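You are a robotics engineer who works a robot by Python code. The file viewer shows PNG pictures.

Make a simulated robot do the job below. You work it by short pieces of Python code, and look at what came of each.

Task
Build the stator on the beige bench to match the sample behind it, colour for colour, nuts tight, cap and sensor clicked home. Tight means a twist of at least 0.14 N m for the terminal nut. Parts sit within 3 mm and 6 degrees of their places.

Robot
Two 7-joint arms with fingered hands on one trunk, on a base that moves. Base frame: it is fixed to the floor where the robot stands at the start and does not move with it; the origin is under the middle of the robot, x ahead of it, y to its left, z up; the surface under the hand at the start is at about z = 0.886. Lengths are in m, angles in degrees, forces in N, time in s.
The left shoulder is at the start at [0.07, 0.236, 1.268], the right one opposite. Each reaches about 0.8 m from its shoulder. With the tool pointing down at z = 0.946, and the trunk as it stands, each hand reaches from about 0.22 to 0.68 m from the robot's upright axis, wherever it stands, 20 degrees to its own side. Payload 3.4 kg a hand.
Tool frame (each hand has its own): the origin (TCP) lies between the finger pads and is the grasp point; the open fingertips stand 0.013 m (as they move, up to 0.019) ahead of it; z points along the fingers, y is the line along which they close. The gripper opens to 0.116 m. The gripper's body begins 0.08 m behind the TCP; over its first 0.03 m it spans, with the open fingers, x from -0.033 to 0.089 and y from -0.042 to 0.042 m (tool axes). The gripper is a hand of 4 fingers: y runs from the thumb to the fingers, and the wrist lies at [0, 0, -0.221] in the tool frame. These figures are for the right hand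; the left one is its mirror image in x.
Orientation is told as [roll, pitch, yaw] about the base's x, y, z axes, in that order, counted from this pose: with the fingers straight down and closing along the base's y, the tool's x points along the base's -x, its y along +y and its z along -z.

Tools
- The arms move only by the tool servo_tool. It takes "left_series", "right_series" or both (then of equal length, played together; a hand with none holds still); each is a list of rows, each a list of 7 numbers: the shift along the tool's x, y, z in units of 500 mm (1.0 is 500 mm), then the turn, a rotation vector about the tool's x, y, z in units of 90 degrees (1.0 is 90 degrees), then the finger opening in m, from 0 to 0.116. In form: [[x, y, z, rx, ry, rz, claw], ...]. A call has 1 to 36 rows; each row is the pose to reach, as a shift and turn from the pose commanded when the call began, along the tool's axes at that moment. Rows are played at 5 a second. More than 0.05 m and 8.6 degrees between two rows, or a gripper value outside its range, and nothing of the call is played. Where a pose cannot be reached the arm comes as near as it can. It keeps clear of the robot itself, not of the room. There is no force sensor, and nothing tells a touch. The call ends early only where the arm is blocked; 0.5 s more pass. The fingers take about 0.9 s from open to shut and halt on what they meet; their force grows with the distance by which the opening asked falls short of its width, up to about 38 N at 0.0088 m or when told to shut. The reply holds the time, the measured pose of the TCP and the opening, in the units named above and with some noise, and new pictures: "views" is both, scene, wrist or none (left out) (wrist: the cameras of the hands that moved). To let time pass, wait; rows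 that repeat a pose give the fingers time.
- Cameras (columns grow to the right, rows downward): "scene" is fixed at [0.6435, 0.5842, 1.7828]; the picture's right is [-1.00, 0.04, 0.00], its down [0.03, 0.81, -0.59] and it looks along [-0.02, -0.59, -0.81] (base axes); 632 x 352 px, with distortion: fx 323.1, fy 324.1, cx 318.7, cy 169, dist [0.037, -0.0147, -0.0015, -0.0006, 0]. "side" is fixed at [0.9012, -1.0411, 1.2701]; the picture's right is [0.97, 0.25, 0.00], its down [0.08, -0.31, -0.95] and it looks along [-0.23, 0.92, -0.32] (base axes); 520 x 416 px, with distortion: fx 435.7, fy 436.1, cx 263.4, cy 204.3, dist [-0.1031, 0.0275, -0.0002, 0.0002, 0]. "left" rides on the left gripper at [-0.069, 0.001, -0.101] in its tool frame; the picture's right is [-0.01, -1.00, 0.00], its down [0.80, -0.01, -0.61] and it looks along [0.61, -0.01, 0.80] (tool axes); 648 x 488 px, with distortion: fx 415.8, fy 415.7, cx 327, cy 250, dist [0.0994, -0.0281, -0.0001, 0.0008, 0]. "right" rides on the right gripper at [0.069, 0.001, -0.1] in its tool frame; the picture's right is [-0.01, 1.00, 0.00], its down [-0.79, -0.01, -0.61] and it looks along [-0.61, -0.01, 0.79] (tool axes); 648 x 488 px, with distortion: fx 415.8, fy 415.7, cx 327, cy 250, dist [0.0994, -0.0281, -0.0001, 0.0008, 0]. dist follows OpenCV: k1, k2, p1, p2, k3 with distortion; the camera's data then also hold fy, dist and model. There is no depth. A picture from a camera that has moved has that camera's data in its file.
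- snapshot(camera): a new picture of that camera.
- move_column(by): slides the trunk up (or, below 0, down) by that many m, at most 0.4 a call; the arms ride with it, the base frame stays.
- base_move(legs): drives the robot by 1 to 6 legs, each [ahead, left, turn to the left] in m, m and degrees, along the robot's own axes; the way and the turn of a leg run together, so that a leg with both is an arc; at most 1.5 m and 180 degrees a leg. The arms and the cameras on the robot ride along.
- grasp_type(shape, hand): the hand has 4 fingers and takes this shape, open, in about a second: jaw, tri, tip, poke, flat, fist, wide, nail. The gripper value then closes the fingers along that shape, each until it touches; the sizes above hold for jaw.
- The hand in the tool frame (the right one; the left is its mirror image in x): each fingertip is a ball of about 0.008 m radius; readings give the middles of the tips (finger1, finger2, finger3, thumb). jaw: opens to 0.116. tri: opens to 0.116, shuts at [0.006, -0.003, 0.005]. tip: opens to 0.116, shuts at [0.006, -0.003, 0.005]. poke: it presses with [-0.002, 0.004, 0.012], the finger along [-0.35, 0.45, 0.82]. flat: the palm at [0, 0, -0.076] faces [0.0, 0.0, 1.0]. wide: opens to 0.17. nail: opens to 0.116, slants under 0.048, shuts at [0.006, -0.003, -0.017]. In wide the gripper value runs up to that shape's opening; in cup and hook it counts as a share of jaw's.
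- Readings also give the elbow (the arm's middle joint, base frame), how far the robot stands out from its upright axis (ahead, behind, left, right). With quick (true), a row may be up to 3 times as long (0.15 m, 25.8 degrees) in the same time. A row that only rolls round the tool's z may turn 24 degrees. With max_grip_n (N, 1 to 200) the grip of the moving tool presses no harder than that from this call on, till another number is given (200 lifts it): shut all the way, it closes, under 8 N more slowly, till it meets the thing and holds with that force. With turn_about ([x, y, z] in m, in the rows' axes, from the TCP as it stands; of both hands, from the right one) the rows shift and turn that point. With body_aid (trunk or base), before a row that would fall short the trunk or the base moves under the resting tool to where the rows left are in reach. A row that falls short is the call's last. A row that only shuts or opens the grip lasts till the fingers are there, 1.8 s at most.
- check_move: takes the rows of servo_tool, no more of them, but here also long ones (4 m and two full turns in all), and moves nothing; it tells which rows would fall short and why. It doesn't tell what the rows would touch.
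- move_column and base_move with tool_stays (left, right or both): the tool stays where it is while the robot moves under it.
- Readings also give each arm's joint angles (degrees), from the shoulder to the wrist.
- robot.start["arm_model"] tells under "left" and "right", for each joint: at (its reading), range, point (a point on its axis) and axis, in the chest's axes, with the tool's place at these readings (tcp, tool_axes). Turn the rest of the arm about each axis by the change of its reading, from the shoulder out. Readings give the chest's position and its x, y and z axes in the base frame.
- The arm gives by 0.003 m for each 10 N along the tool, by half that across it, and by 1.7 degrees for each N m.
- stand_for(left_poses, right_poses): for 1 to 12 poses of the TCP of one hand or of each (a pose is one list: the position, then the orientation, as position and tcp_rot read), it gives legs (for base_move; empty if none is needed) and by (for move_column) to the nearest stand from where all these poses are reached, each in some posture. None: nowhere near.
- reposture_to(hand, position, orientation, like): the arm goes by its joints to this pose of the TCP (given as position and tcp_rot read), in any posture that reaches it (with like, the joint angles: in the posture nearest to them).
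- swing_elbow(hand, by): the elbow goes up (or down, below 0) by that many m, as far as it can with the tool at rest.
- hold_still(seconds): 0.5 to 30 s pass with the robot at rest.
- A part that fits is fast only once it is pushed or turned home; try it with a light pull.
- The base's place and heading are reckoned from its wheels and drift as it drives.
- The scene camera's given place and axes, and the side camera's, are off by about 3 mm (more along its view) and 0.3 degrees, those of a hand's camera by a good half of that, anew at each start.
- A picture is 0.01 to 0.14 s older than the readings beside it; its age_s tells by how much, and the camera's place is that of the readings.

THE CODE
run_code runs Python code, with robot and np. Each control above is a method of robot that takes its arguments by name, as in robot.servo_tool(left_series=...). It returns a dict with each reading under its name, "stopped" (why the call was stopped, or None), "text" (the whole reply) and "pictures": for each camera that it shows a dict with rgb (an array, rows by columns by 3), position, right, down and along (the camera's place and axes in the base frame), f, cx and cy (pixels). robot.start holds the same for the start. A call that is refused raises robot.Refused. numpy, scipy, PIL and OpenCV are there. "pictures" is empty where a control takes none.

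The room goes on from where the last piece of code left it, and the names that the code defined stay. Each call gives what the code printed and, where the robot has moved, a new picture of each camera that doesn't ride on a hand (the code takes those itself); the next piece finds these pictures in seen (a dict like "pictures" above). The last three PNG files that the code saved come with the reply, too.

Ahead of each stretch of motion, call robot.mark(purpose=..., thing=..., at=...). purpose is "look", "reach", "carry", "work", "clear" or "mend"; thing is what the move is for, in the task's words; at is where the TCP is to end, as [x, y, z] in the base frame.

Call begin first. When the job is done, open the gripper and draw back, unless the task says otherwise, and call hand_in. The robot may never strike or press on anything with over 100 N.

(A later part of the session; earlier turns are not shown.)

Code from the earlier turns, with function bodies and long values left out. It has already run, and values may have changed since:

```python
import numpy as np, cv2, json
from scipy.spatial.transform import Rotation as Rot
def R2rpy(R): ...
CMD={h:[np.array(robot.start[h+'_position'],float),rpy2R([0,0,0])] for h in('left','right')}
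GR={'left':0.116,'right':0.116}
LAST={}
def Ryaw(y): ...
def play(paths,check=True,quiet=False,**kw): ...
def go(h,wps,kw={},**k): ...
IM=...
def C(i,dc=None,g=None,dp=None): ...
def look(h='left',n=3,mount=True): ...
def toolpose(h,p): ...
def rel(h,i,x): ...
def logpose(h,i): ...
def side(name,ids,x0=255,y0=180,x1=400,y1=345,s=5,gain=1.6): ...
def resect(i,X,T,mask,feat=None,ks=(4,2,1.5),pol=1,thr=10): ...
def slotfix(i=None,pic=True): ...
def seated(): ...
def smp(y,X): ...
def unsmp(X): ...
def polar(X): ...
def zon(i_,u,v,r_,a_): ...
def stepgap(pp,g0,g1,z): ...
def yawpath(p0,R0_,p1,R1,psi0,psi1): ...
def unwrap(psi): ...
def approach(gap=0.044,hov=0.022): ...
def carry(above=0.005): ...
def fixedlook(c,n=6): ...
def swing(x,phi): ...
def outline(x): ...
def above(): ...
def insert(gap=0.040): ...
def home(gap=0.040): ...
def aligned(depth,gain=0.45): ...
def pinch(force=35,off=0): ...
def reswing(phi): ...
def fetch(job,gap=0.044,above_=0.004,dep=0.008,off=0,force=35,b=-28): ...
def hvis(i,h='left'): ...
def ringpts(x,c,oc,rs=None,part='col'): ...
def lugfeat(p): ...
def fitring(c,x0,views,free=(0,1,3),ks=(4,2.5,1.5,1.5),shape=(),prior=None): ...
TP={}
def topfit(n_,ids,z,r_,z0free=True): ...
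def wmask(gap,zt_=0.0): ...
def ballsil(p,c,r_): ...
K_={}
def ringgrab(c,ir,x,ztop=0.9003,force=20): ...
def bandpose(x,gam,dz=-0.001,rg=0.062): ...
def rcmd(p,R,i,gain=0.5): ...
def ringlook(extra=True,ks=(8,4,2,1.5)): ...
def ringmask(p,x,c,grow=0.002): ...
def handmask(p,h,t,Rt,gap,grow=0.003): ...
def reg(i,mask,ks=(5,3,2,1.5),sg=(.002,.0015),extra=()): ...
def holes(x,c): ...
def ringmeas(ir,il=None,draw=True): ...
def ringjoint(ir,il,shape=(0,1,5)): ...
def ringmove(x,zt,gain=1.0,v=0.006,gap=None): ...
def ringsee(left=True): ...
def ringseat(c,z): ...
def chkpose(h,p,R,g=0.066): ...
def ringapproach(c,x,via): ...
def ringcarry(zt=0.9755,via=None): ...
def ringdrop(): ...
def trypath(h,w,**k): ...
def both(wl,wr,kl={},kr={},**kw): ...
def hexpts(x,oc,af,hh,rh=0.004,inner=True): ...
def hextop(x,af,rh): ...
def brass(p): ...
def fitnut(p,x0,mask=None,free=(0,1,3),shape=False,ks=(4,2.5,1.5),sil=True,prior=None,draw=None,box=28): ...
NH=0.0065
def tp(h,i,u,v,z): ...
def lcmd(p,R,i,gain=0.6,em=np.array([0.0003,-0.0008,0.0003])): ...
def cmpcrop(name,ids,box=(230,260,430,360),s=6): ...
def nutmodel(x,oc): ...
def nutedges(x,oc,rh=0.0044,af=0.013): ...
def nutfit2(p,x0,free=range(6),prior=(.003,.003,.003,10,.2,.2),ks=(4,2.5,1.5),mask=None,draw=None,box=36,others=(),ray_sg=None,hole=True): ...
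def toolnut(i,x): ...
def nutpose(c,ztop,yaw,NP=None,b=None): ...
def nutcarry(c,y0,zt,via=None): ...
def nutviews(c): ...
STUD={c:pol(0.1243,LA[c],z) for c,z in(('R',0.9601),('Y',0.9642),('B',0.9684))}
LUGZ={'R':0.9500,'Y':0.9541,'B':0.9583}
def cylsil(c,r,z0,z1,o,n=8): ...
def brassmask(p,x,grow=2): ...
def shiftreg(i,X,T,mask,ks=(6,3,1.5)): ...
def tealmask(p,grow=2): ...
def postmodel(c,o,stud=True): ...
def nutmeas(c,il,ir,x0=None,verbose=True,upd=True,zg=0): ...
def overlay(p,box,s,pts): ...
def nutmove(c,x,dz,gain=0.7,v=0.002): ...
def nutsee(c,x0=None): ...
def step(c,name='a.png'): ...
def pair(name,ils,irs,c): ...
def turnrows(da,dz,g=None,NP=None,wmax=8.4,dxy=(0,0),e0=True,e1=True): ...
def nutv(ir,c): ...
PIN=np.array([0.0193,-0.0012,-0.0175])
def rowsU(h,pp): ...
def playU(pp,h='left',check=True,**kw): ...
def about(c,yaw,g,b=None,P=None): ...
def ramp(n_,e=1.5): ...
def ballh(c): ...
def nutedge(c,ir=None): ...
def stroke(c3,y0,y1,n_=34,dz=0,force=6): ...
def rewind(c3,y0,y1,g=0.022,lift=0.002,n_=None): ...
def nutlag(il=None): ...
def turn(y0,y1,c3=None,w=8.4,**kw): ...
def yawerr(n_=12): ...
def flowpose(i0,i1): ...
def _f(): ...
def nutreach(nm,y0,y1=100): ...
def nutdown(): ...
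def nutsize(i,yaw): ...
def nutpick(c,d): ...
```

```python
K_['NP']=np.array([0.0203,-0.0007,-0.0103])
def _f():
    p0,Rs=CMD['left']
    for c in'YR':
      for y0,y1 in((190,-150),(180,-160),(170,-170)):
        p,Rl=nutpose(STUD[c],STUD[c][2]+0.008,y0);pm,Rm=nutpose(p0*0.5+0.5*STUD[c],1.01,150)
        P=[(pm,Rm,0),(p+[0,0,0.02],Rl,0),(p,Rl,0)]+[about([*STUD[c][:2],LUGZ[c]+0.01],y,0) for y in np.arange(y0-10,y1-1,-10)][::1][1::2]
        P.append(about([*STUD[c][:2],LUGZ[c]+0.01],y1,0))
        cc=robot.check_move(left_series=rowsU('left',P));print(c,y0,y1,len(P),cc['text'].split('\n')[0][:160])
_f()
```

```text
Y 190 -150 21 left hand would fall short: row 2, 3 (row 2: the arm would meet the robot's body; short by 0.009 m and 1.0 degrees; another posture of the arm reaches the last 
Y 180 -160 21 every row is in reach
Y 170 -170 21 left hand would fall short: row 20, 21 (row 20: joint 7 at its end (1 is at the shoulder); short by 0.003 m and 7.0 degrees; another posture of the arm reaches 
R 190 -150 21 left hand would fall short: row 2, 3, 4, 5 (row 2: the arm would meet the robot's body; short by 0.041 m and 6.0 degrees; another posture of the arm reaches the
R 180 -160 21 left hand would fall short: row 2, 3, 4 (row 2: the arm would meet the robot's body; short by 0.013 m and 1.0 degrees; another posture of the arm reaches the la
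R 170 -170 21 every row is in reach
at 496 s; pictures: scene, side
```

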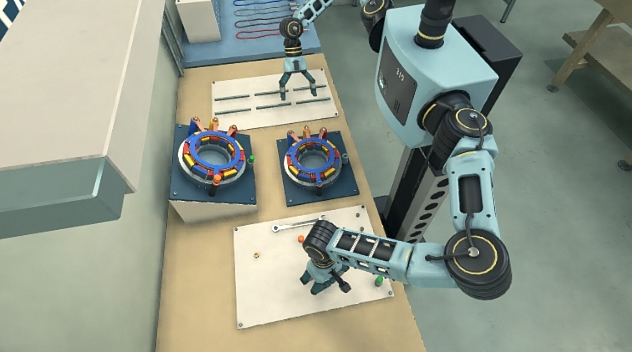

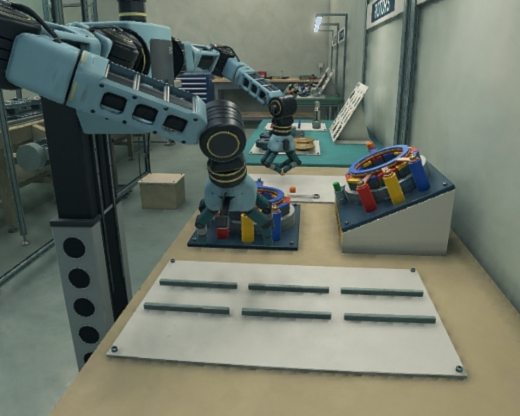

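```python
EML=np.array([-0.001,-0.0003,0.0025]);TP['Y']=STUD['Y'].copy();TP['R']=STUD['R'].copy();NB=-7.0
nutcarry('Y',178,STUD['Y'][2]+NH+0.003)
xn=nutsee('Y')
```

```text
[88.6, -17.2, -104.2, 78.2, -81.5, 77.4, 169.2] [[-0.0187, 0.0078, -0.0179], [0.0195, 0.0105, -0.0194], [0.0189, -0.0106, -0.018], [-0.0193, -0.0033, -0.0185]]
l204 arm err mm [-0.5 -2.   1.7] deg [ 0.07  0.   -0.24]
reg (array([0.2, 2.4]), (28, 19, 0.44)) (array([0.5, 1.3]), (103, 86, 0.24)) (26, 26, 0.13) (39, 32, 0.23) res [ 0.2 -1.9  0.7  0.7] 
nut [  0.6556  -0.2033   0.9733 179.0812  -0.0354  -0.0537] off mm [ 1.8 -1.4] bottom over tip 2.6 over lug 12.7 
in tool (array([ 0.0207, -0.0011, -0.01  ]), 'down axis deg', array([10.1,  2. ]), 'corner', np.float64(-1.4))
at 501 s; pictures: scene, side, a.png
```

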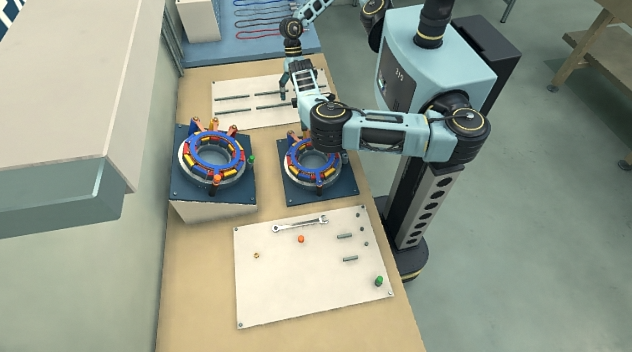

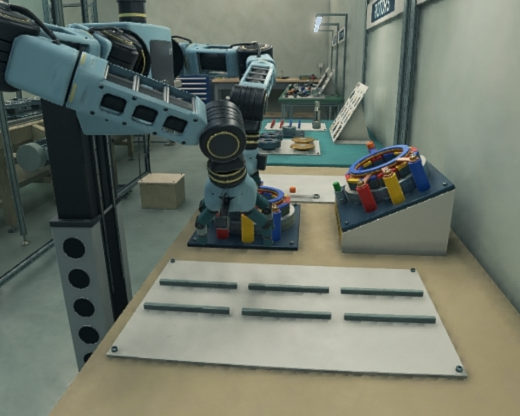

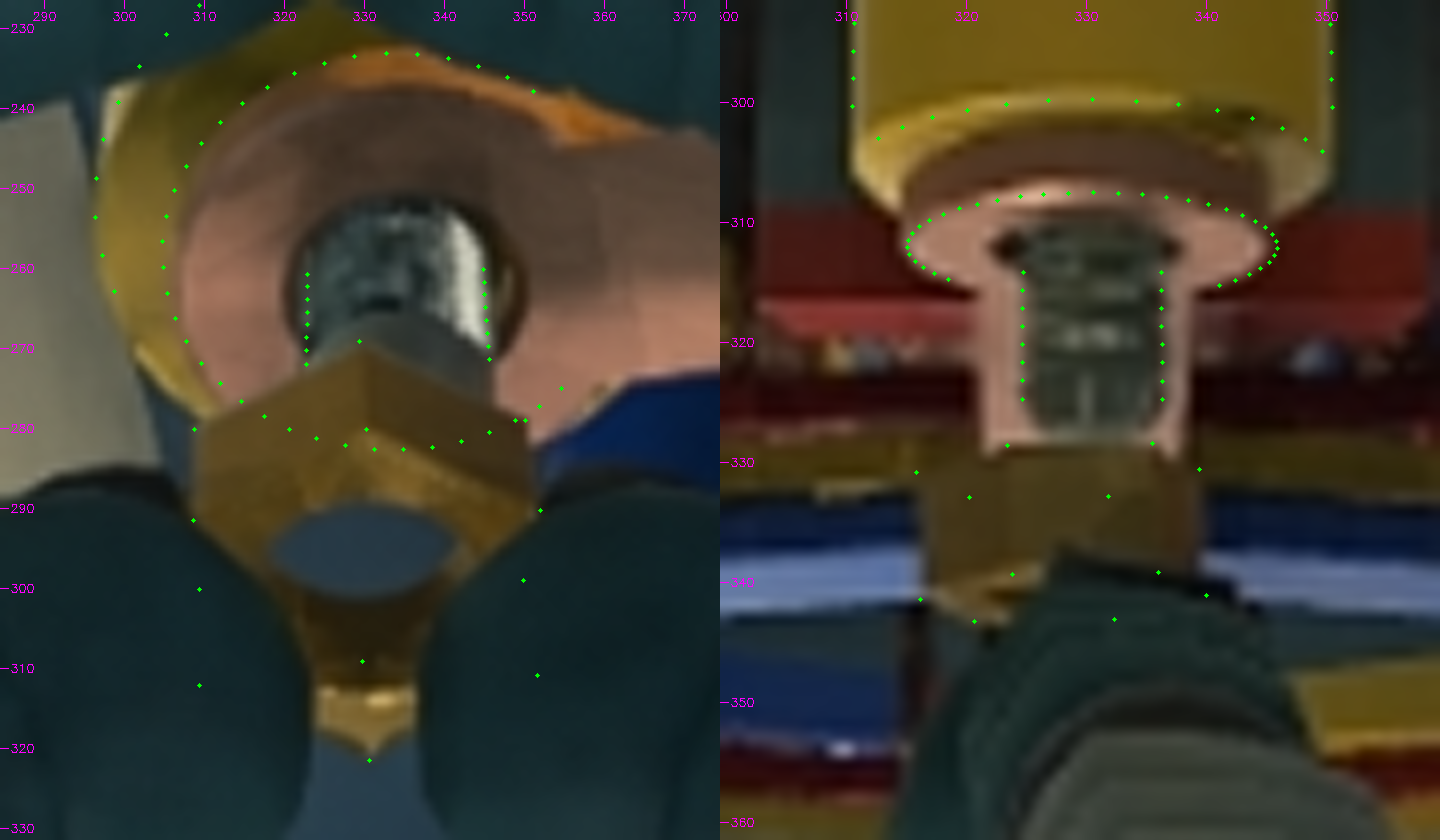

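```python
K_['NP']=np.array([0.0205,-0.001,-0.0101])
nutmove('Y',xn,-0.002,gain=0.9,v=0.0015);xn=nutsee('Y')
```

```text
l206 arm err mm [-0.9 -1.3  2.9] deg [ 0.08 -0.02 -0.15]
reg (array([-0.3, -0.7]), (24, 16, 0.52)) (array([0.5, 1.3]), (97, 77, 0.23)) (32, 31, 0.09) (35, 26, 0.29) res [-0.1  0.6 -0.2 -0.2] 
nut [  0.6528  -0.2017   0.971  179.0259  -0.0204  -0.0528] off mm [-1.   0.2] bottom over tip 0.3 over lug 10.4 
in tool (array([ 0.0206, -0.001 , -0.01  ]), 'down axis deg', array([10. ,  1.1]), 'corner', np.float64(-1.2))
at 502 s; pictures: scene, side, a.png
```

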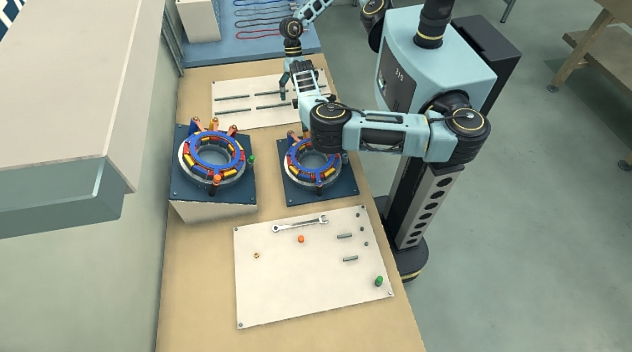

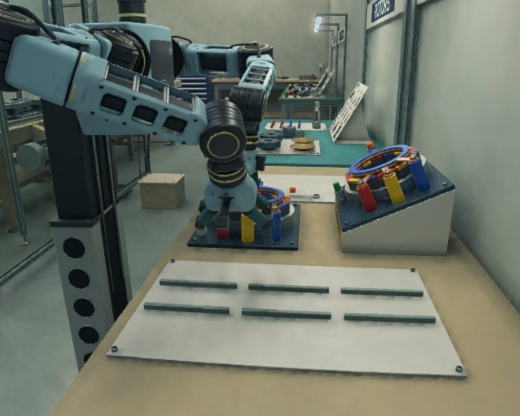

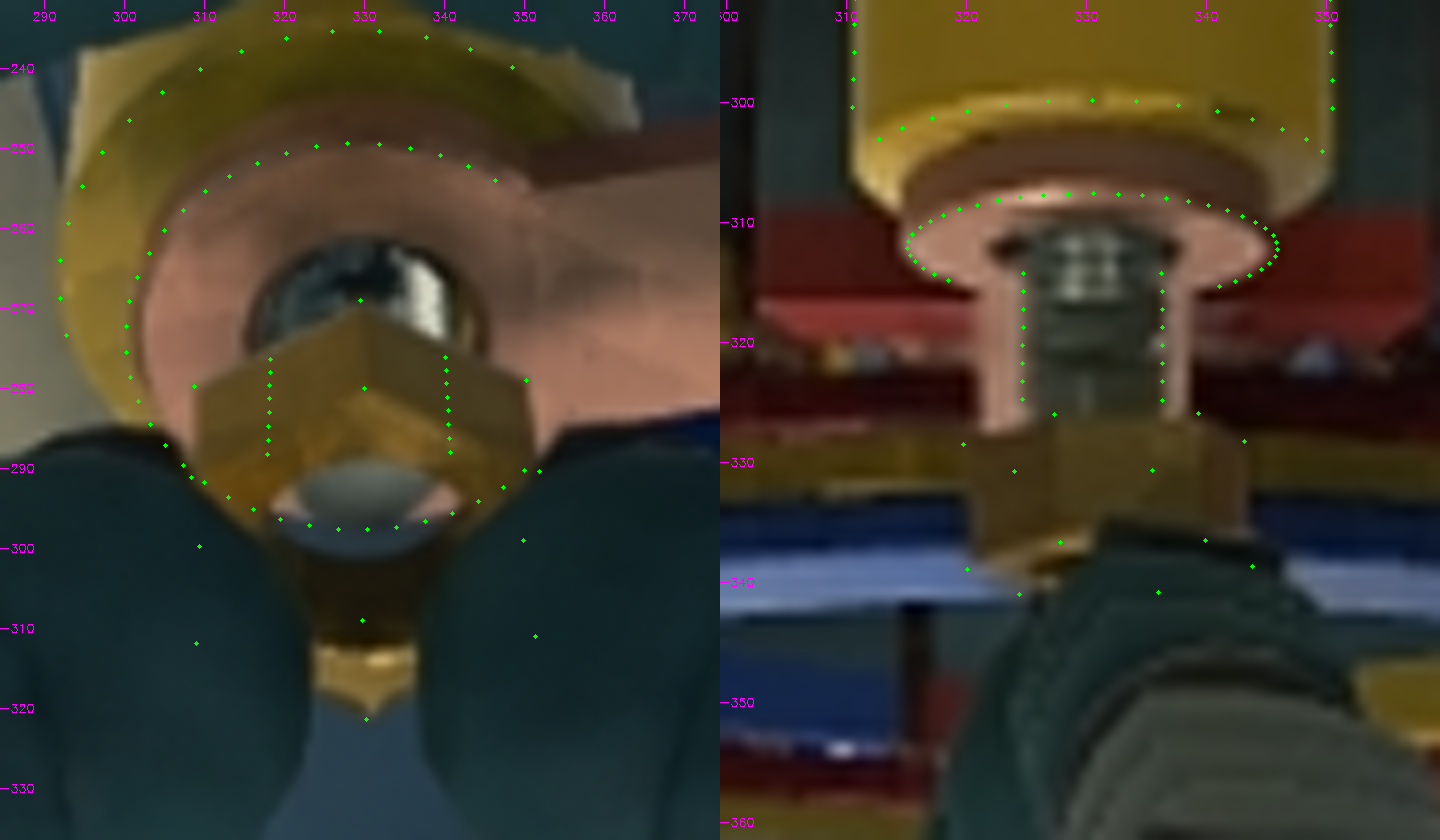

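```python
def nutinsert(c,x,dz=-0.0082,gain=0.6):
    p0,Rs=CMD['left'];dxy=np.array([*(STUD[c]-x[:3])[:2],0])*gain
    go('left',[(p0+dxy+[0,0,-0.0005],Rs,None,0.001),(p0+dxy+[0,0,dz],Rs,None,0.0018)],blend=0.0003,kw=dict(quiet=True));step(c);print(ballh(c),nutedge(c))
nutinsert('Y',xn)
```

```text
l208 arm err mm [-1.5 -0.   2.4] deg [ 0.13 -0.15 -0.26]
[[-0.0187, 0.0078, -0.0179], [0.0189, 0.0071, -0.0204], [0.019, -0.008, -0.0202], [-0.0193, -0.0033, -0.0185]]
[-1.6  1.7 16.6] [(304, 37), (305, 39), (306, 43), (307, 45), (308, 40), (309, 28), (310, 16), (311, 8), (312, 5), (313, 5), (314, 6), (315, 10), (316, 20), (317, 35), (318, 46), (319, 50), (320, 50), (321, 49)]
at 504 s; pictures: scene, side, a.png
```

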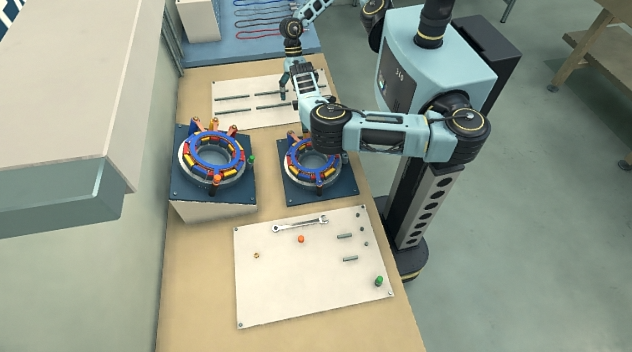

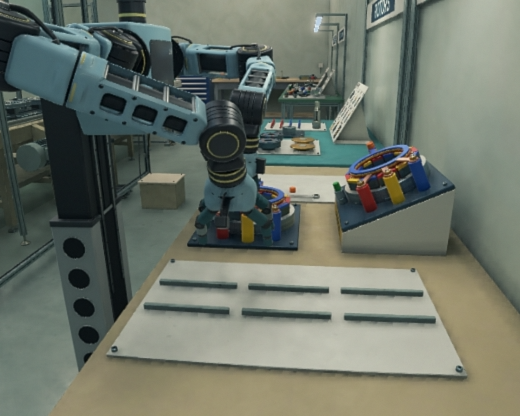

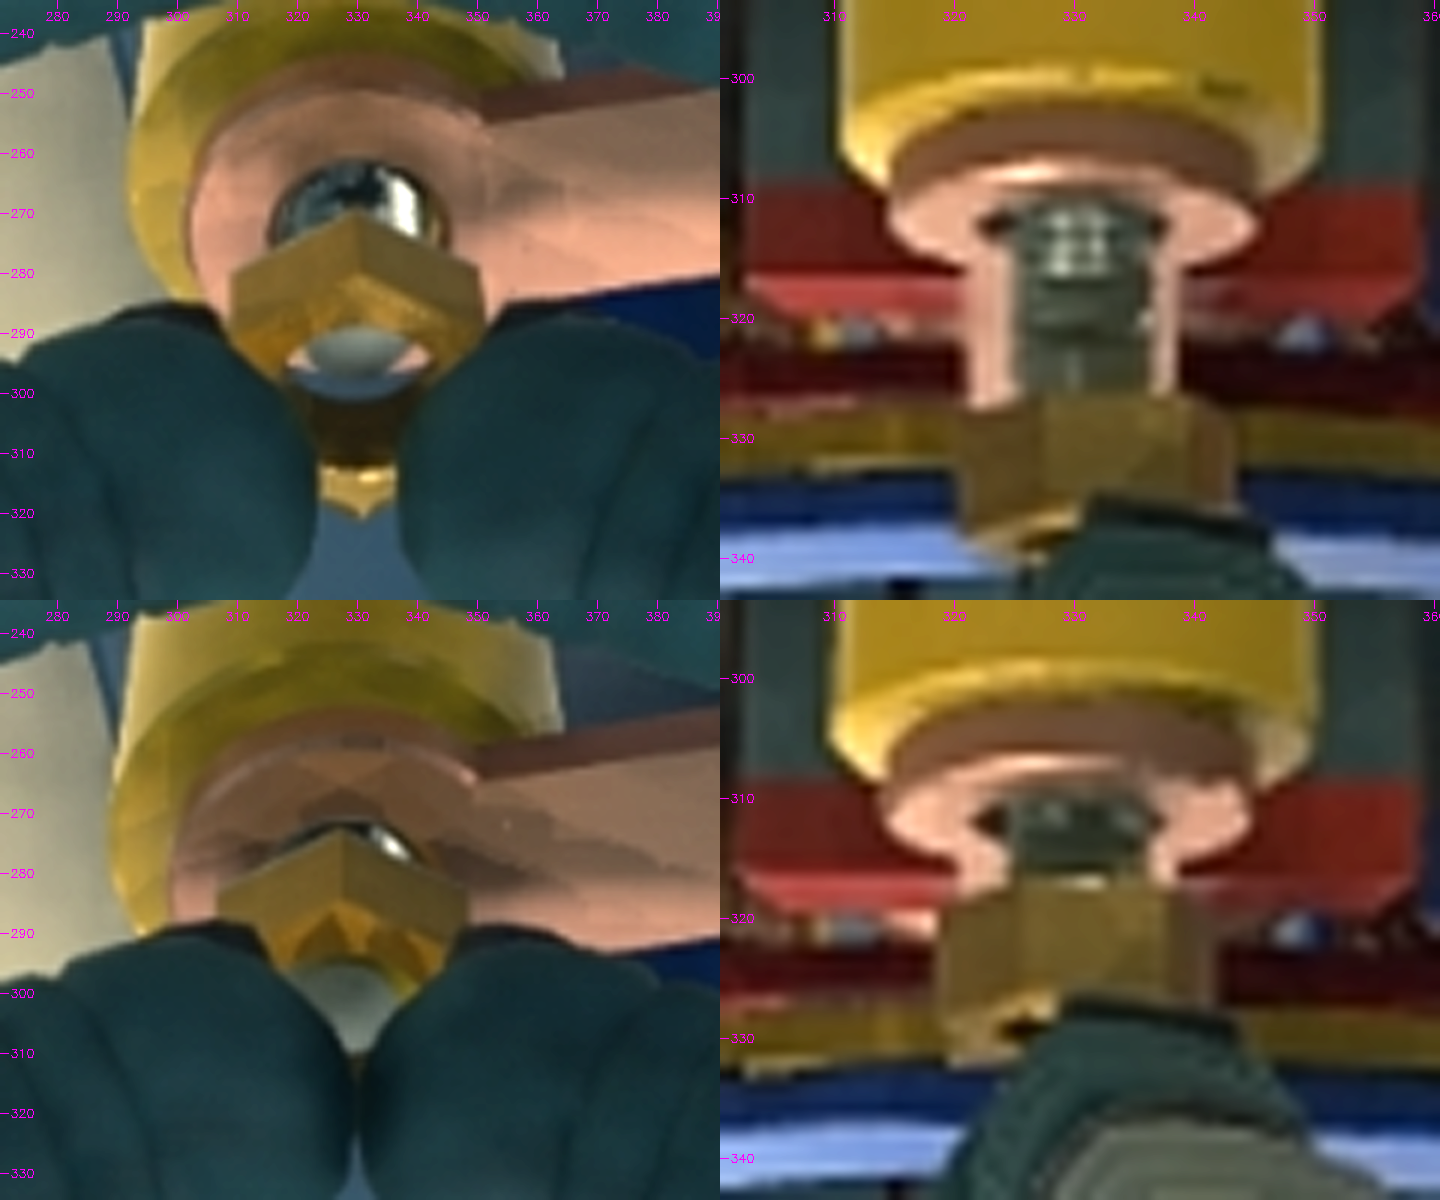

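```python
def _f():
    c0=CMD['left'][0]+CMD['left'][1]@PIN;print((c0-[*STUD['Y'][:2],LUGZ['Y']]).round(4))
    c=c0+Ryaw(178)@[0,0.0007,0.0018];robot.mark(purpose='work',thing='terminal nut',at=[float(v) for v in CMD['left'][0]])
    play({'left':[about(c0,178,0.020),about(c,178,0.020)]},check=False,quiet=True)
    stroke(c,178,-158,33,dz=-0.0012,force=6);K_['il']=K_['mid'];step('Y');print(ballh('Y'),nutedge('Y'),nutlag());K_['ax']=c+[0,0,-0.0012]
_f()
```

```text
[-0.0001  0.0019  0.0142]
tips [[-0.0185, 0.0061, -0.019], [0.018, 0.0084, -0.0197], [0.0193, -0.0111, -0.0185], [-0.0187, -0.0065, -0.0189]]
[85.7, -16.2, -103.8, 78.8, -84.9, 74.8, -166.3] [0.1, -6.9, -157.9] 513.5
l211 arm err mm [-1.2 -0.4  4.3] deg [-0.18 -0.09  0.06]
[[-0.0194, 0.0061, -0.0184], [0.018, 0.0084, -0.0197], [0.0193, -0.0111, -0.0185], [-0.0187, -0.0065, -0.0189]]
[-1.4  0.8 15.5] [(304, 29), (305, 29), (306, 30), (307, 32), (308, 31), (309, 26), (310, 18), (311, 10), (312, 6), (313, 7), (314, 11), (315, 22), (316, 32), (317, 36), (318, 34), (319, 25), (320, 12), (321, 2)] (np.float64(1.6), np.float64(23.7), (19, 17, 0.16))
at 514 s; pictures: scene, side, a.png
```

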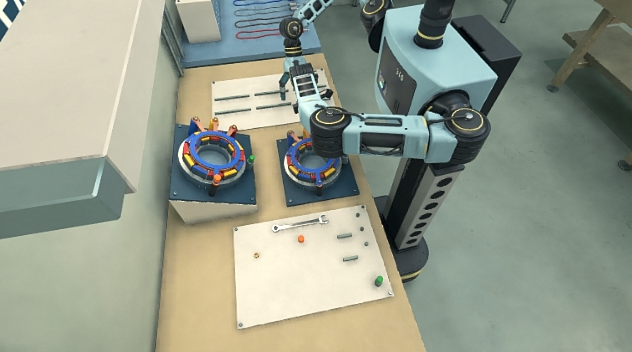

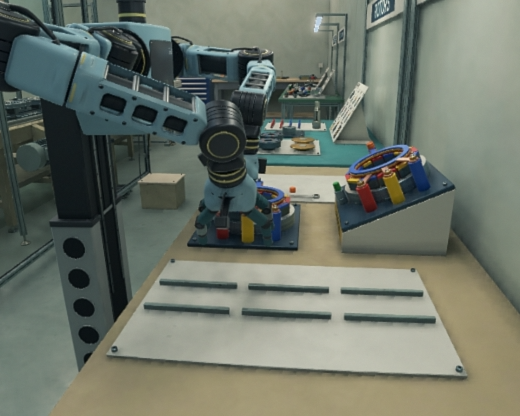

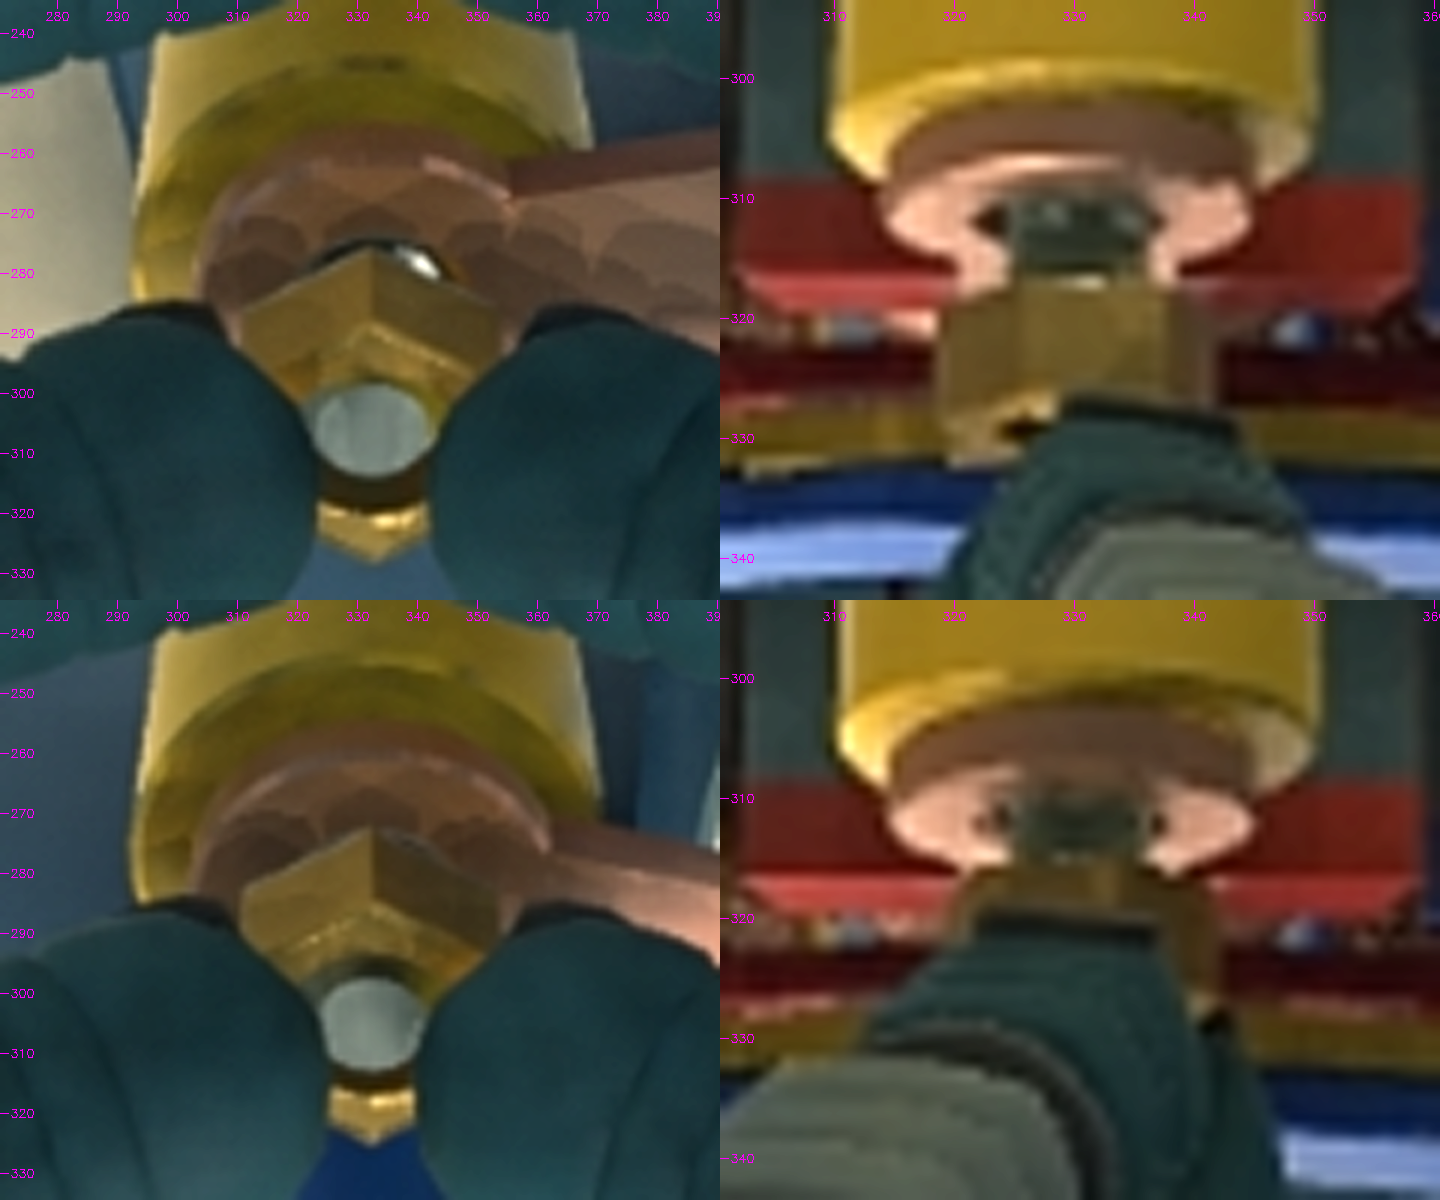

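```python
def edgev(c,ir=None):
    cc=nutv(ir or K_['i'],c);u,v={'B':(242,339),'Y':(331,326),'R':(418,325)}[c];f=cc[:,0]-cc[:,2];a=slice(12,26);k=12+int(np.argmin(f[12:21]));hi=f[k:k+7].max();th=(f[k]+hi)/2;j=k+int(np.argmax(f[k:k+7]>=th))
    return round(v-30+j-(f[j]-th)/(f[j]-f[j-1]+1e-9),2)
def runs(c,ya,yb,hs):
    for h in hs:
        c3=K_['ax'].copy();c3[2]=LUGZ[c]+h
        rewind(c3,yb,ya);il=look('left',3);K_['il']=il;K_['i']=look('right',3);b0=ballh(c)
        stroke(c3,ya,yb,30,dz=-0.001);step(c);lag=nutlag();print('==',b0,ballh(c),'edge',edgev(c),lag);K_['ax']=c3
        if abs(lag[0])>6: print('nut lags');break
runs('Y',142,-158,(0.0121,0.0111,0.0101));print(nutedge('Y'))
```

```text
tips [[-0.0192, 0.0065, -0.0178], [0.0186, 0.0091, -0.0186], [0.0194, -0.0099, -0.0182], [-0.0204, -0.0069, -0.0173]]
[85.3, -16.5, -104.4, 78.2, -84.9, 74.5, -166.5] [0.1, -6.8, -158.0] 526.9
l216 arm err mm [-0.1 -0.2  4. ] deg [ 0.06 -0.    0.13]
[[-0.0189, 0.0058, -0.0192], [0.0192, 0.0089, -0.0179], [0.0194, -0.0099, -0.0182], [-0.019, -0.0062, -0.018]]
== [-3.4  2.  13.1] [-0.2  1.  15.1] edge 313.56 (np.float64(0.9), np.float64(23.0), (18, 16, 0.17))
tips [[-0.0193, 0.0059, -0.0175], [0.0189, 0.0079, -0.0177], [0.0187, -0.0117, -0.0184], [-0.019, -0.006, -0.0181]]
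[85.2, -16.5, -104.7, 78.1, -84.9, 74.1, -166.9] [0.1, -7.1, -158.2] 540.6
l221 arm err mm [ 0.1 -1.7  4.2] deg [-0.19  0.03 -0.21]
[[-0.0193, 0.0059, -0.0175], [0.0189, 0.0079, -0.0177], [0.0194, -0.0109, -0.0191], [-0.019, -0.006, -0.0181]]
== [-2.8  0.  14. ] [ 0.  -0.5 14.3] edge 312.43 (np.float64(0.5), np.float64(22.3), (20, 18, 0.18))
tips [[-0.0189, 0.0075, -0.0178], [0.0186, 0.0098, -0.0183], [0.0189, -0.0137, -0.0176], [-0.0196, -0.0058, -0.0185]]
[85.4, -16.5, -104.9, 78.4, -85.1, 73.7, -166.5] [0.4, -6.8, -158.2] 553.8
l226 arm err mm [-0.7 -0.3  3.4] deg [-0.3  -0.34 -0.09]
[[-0.0189, 0.0075, -0.0178], [0.0193, 0.0084, -0.0186], [0.019, -0.0108, -0.018], [-0.0196, -0.0058, -0.0185]]
== [-1.1  1.3 10.6] [-1.   0.9 12.6] edge 316.0 (np.float64(1.5), np.float64(23.3), (21, 19, 0.15))
[(304, 28), (305, 28), (306, 32), (307, 36), (308, 36), (309, 33), (310, 30), (311, 30), (312, 30), (313, 29), (314, 25), (315, 15), (316, 3), (317, -4), (318, -9), (319, -11), (320, -12), (321, -13)]
at 554 s; pictures: scene, side, a.png
```

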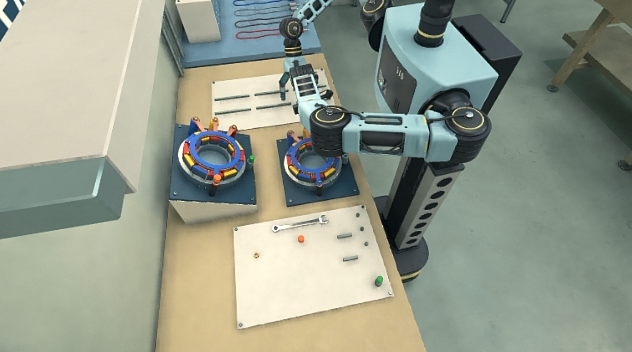

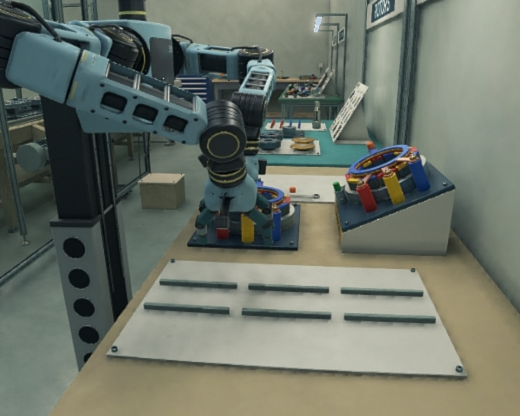

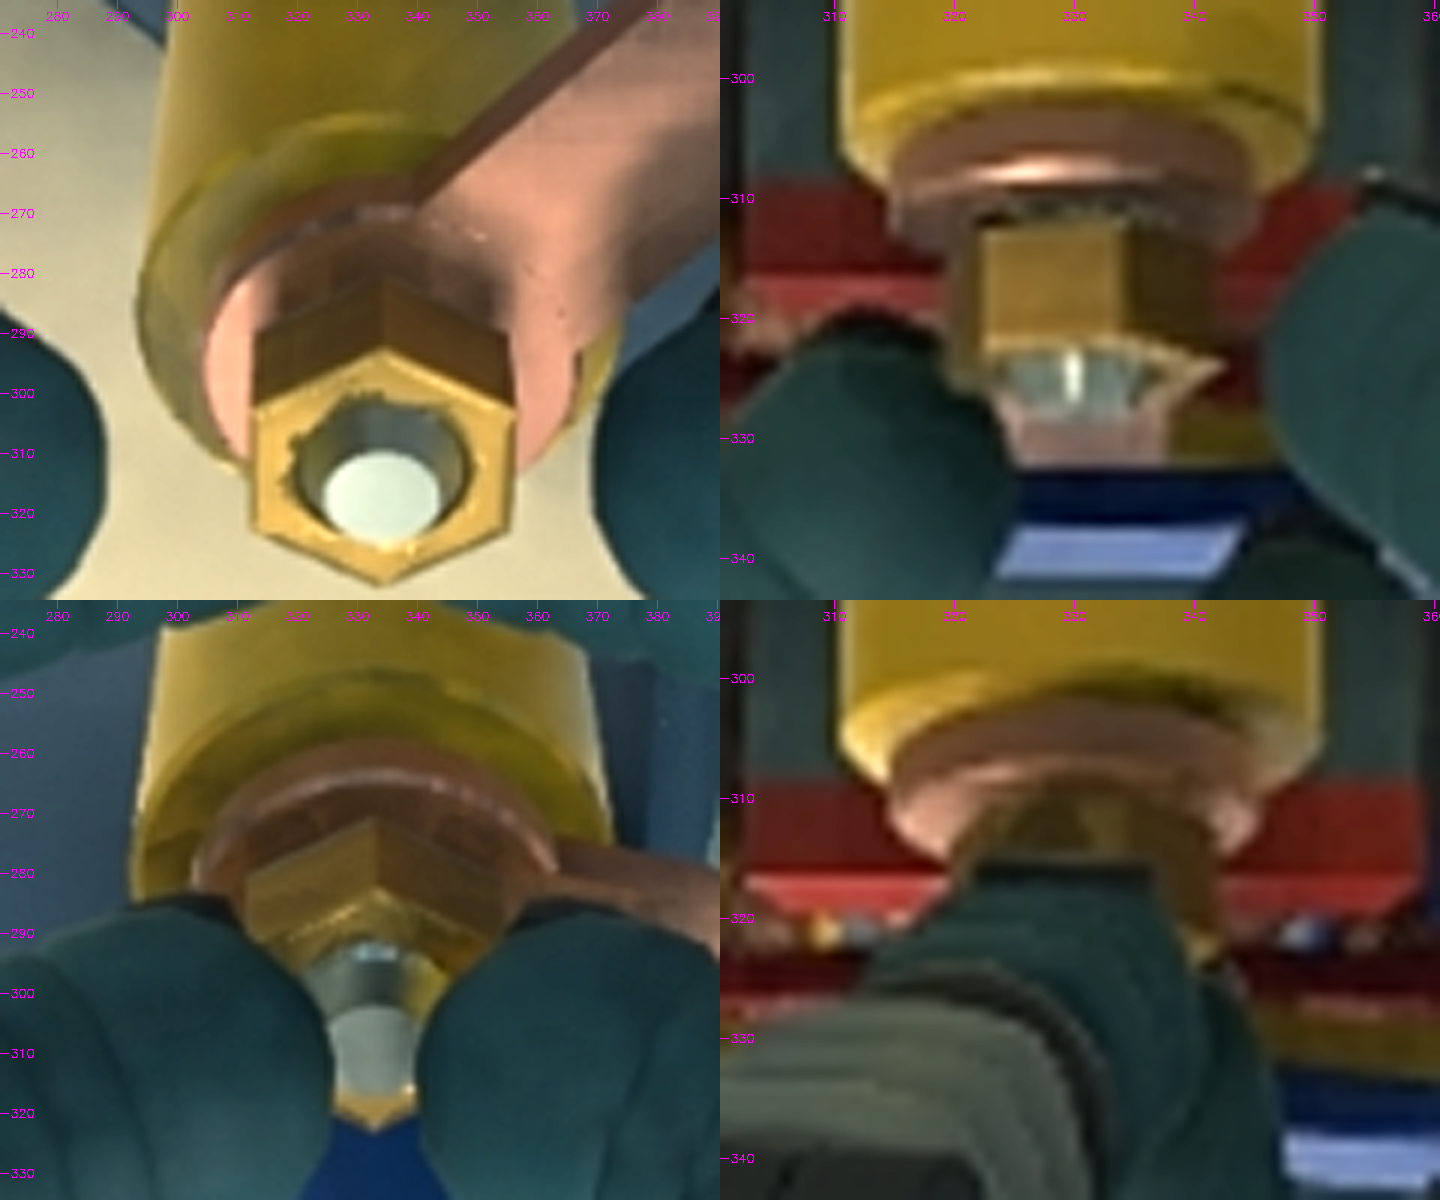

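```python
def final(c,ya,yb,h=0.0091,d=(0,0)):
    c3=K_['ax'].copy();c3[2]=LUGZ[c]+h;c3[:2]+=d
    rewind(c3,yb,ya);K_['il']=look('left',3);K_['i']=look('right',3);print(ballh(c))
    stroke(c3,ya,ya-170,18,dz=-0.0005,force=15);K_['ax']=c3+[0,0,-0.0005];step(c);print(ballh(c),nutlag())
    turn(ya-170,yb,max_grip_n=200);step(c);print(ballh(c),nutlag(),LAST['left_joint angles'])
final('Y',142,-158,d=(0.0003,0.0007))
```

```text
[-2.7  0.9 10.7]
tips [[-0.0181, 0.0071, -0.0178], [0.0189, 0.008, -0.0178], [0.0192, -0.0104, -0.0193], [-0.0196, -0.0059, -0.0187]]
[89.2, -16.8, -108.7, 80.8, -94.1, 67.7, -30.4] [-0.2, -6.7, -27.6] 564.8
l231 arm err mm [ 0.4 -1.3  4.3] deg [-0.06  0.26  0.43]
[[-0.0194, 0.0057, -0.0195], [0.0189, 0.008, -0.0178], [0.0193, -0.0108, -0.0183], [-0.0196, -0.0054, -0.0186]]
[ 0.5  0.5 13. ] (np.float64(8.1), np.float64(40.6), (10, 7, 0.3))
l233 arm err mm [-3.8 -2.7  4.1] deg [-0.12 -0.14  0.48]
[[-0.0184, 0.0055, -0.019], [0.0192, 0.0083, -0.0175], [0.0195, -0.011, -0.0162], [-0.0189, -0.0034, -0.0201]]
[-3.8 -0.6 12.8] (np.float64(5.9), np.float64(28.4), (8, 7, 0.38)) [85.0, -16.6, -105.4, 78.3, -85.2, 73.3, -166.0]
at 569 s; pictures: scene, side, a.png
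```

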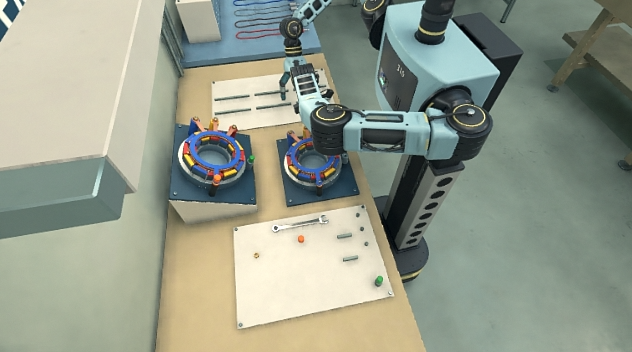

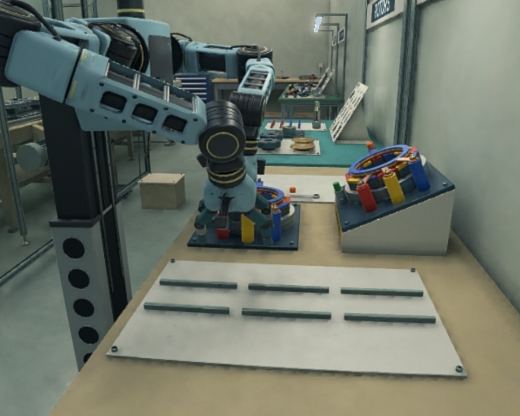

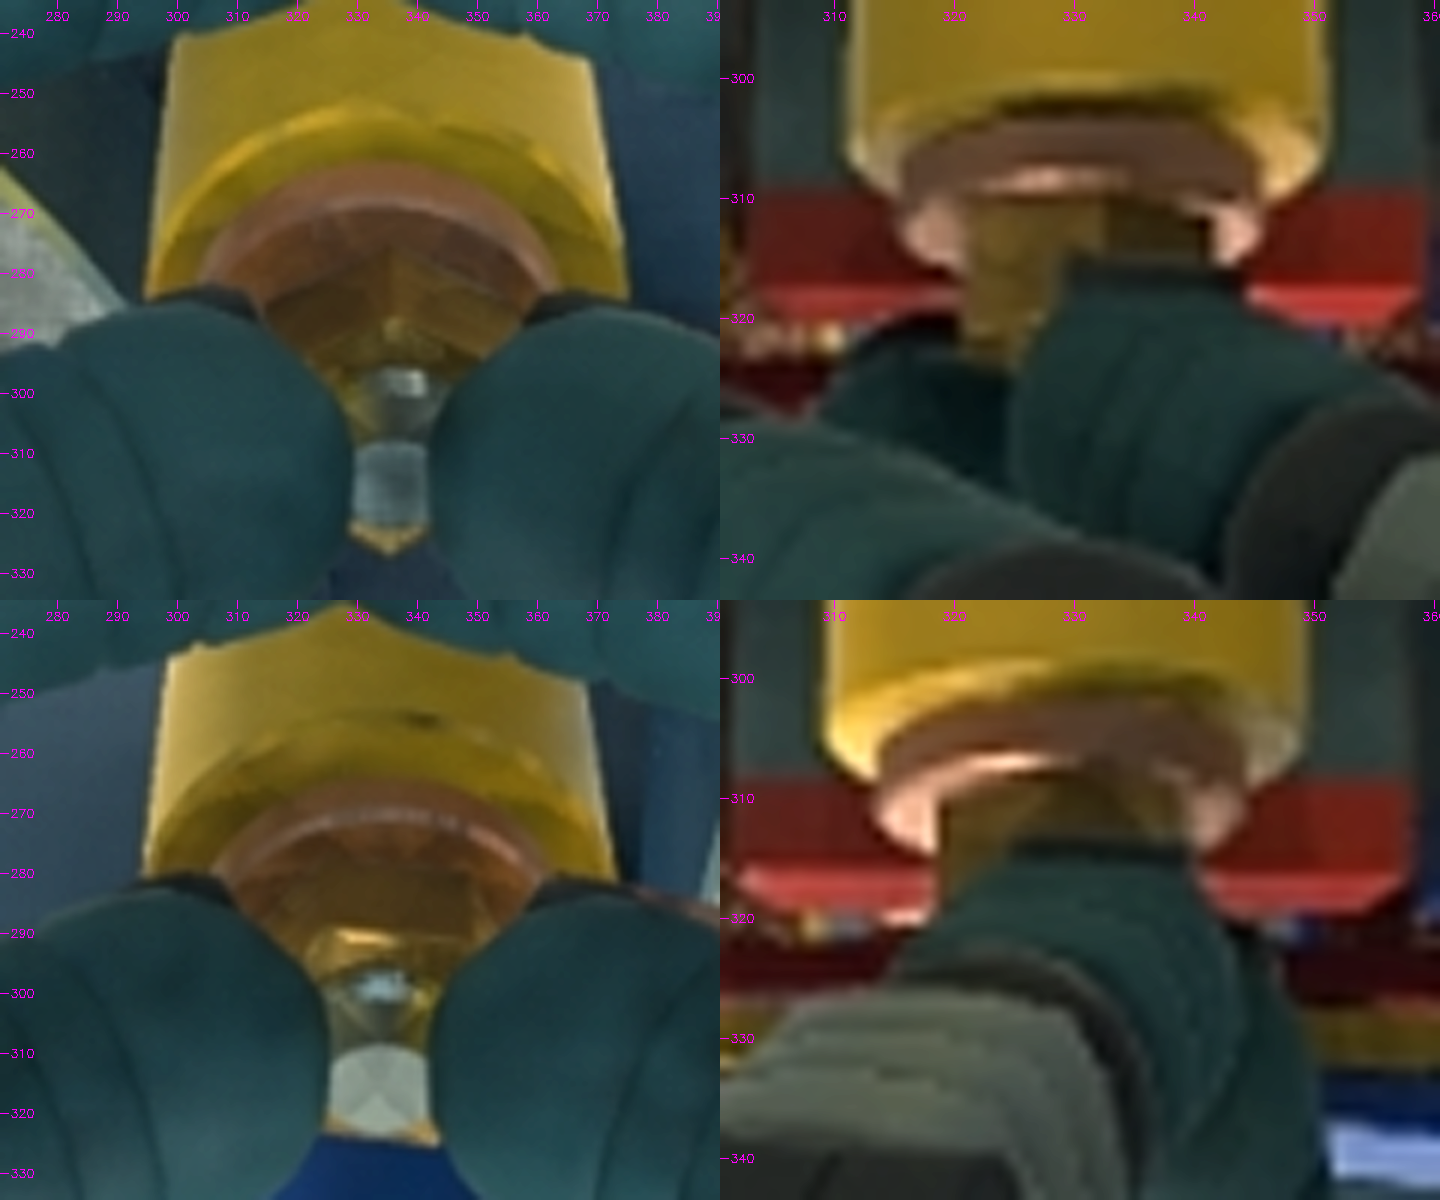

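```python
def letgo(c):
    i0=look('left',4);t0,Ra=toolpose('left',IM[i0][1])
    robot.mark(purpose='clear',thing='terminal nut',at=[float(v) for v in CMD['left'][0]])
    play({'left':[(CMD['left'][0],CMD['left'][1],0.023)]},check=False,quiet=True)
    step(c);t1,Rb=toolpose('left',IM[K_['il']][1]);f=flowpose(i0,K_['il']);print('encoders',np.degrees(Rot.from_matrix(Rb@Ra.T).as_rotvec()).round(2),((t1-t0)*1000).round(1),'flow',f,ballh(c))
    best=None
    for a in(0,15,30,45):
        x,q=nutfit2(C(K_['il']),[*(t1+Rb@[0.0205,-0.0012,-0.013]),a,0,0],free=(0,1,3),prior=(.003,.003,.001,15,1,1),ks=(8,4,1.5),hole=False)
        if best is None or q[1]>best[1][1]: best=(x,q)
    print(best[0].round(4),best[1],'lag',round((best[0][3]-R2rpy(Rb)[2])%60,1))
letgo('Y')
```

```text
l236 arm err mm [-1.7 -2.5  2.9] deg [-0.18 -0.08  0.15]
[[-0.0189, 0.0198, -0.0182], [0.0184, 0.0194, -0.017], [0.0193, -0.0199, -0.0172], [-0.0192, -0.0185, -0.018]]
encoders [-0.06  0.07 -0.33] [ 2.1  0.2 -1.2] flow (array([ 0.36,  0.11, -0.85]), array([ 0.58,  1.39, -0.82]), 136, np.float64(4.39)) [-1.6 -0.5 11.5]
[  0.6526  -0.2032   0.961  -13.542    0.       0.    ] (48, 46, 0.15) lag 24.3
at 570 s; pictures: scene, side, a.png
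```

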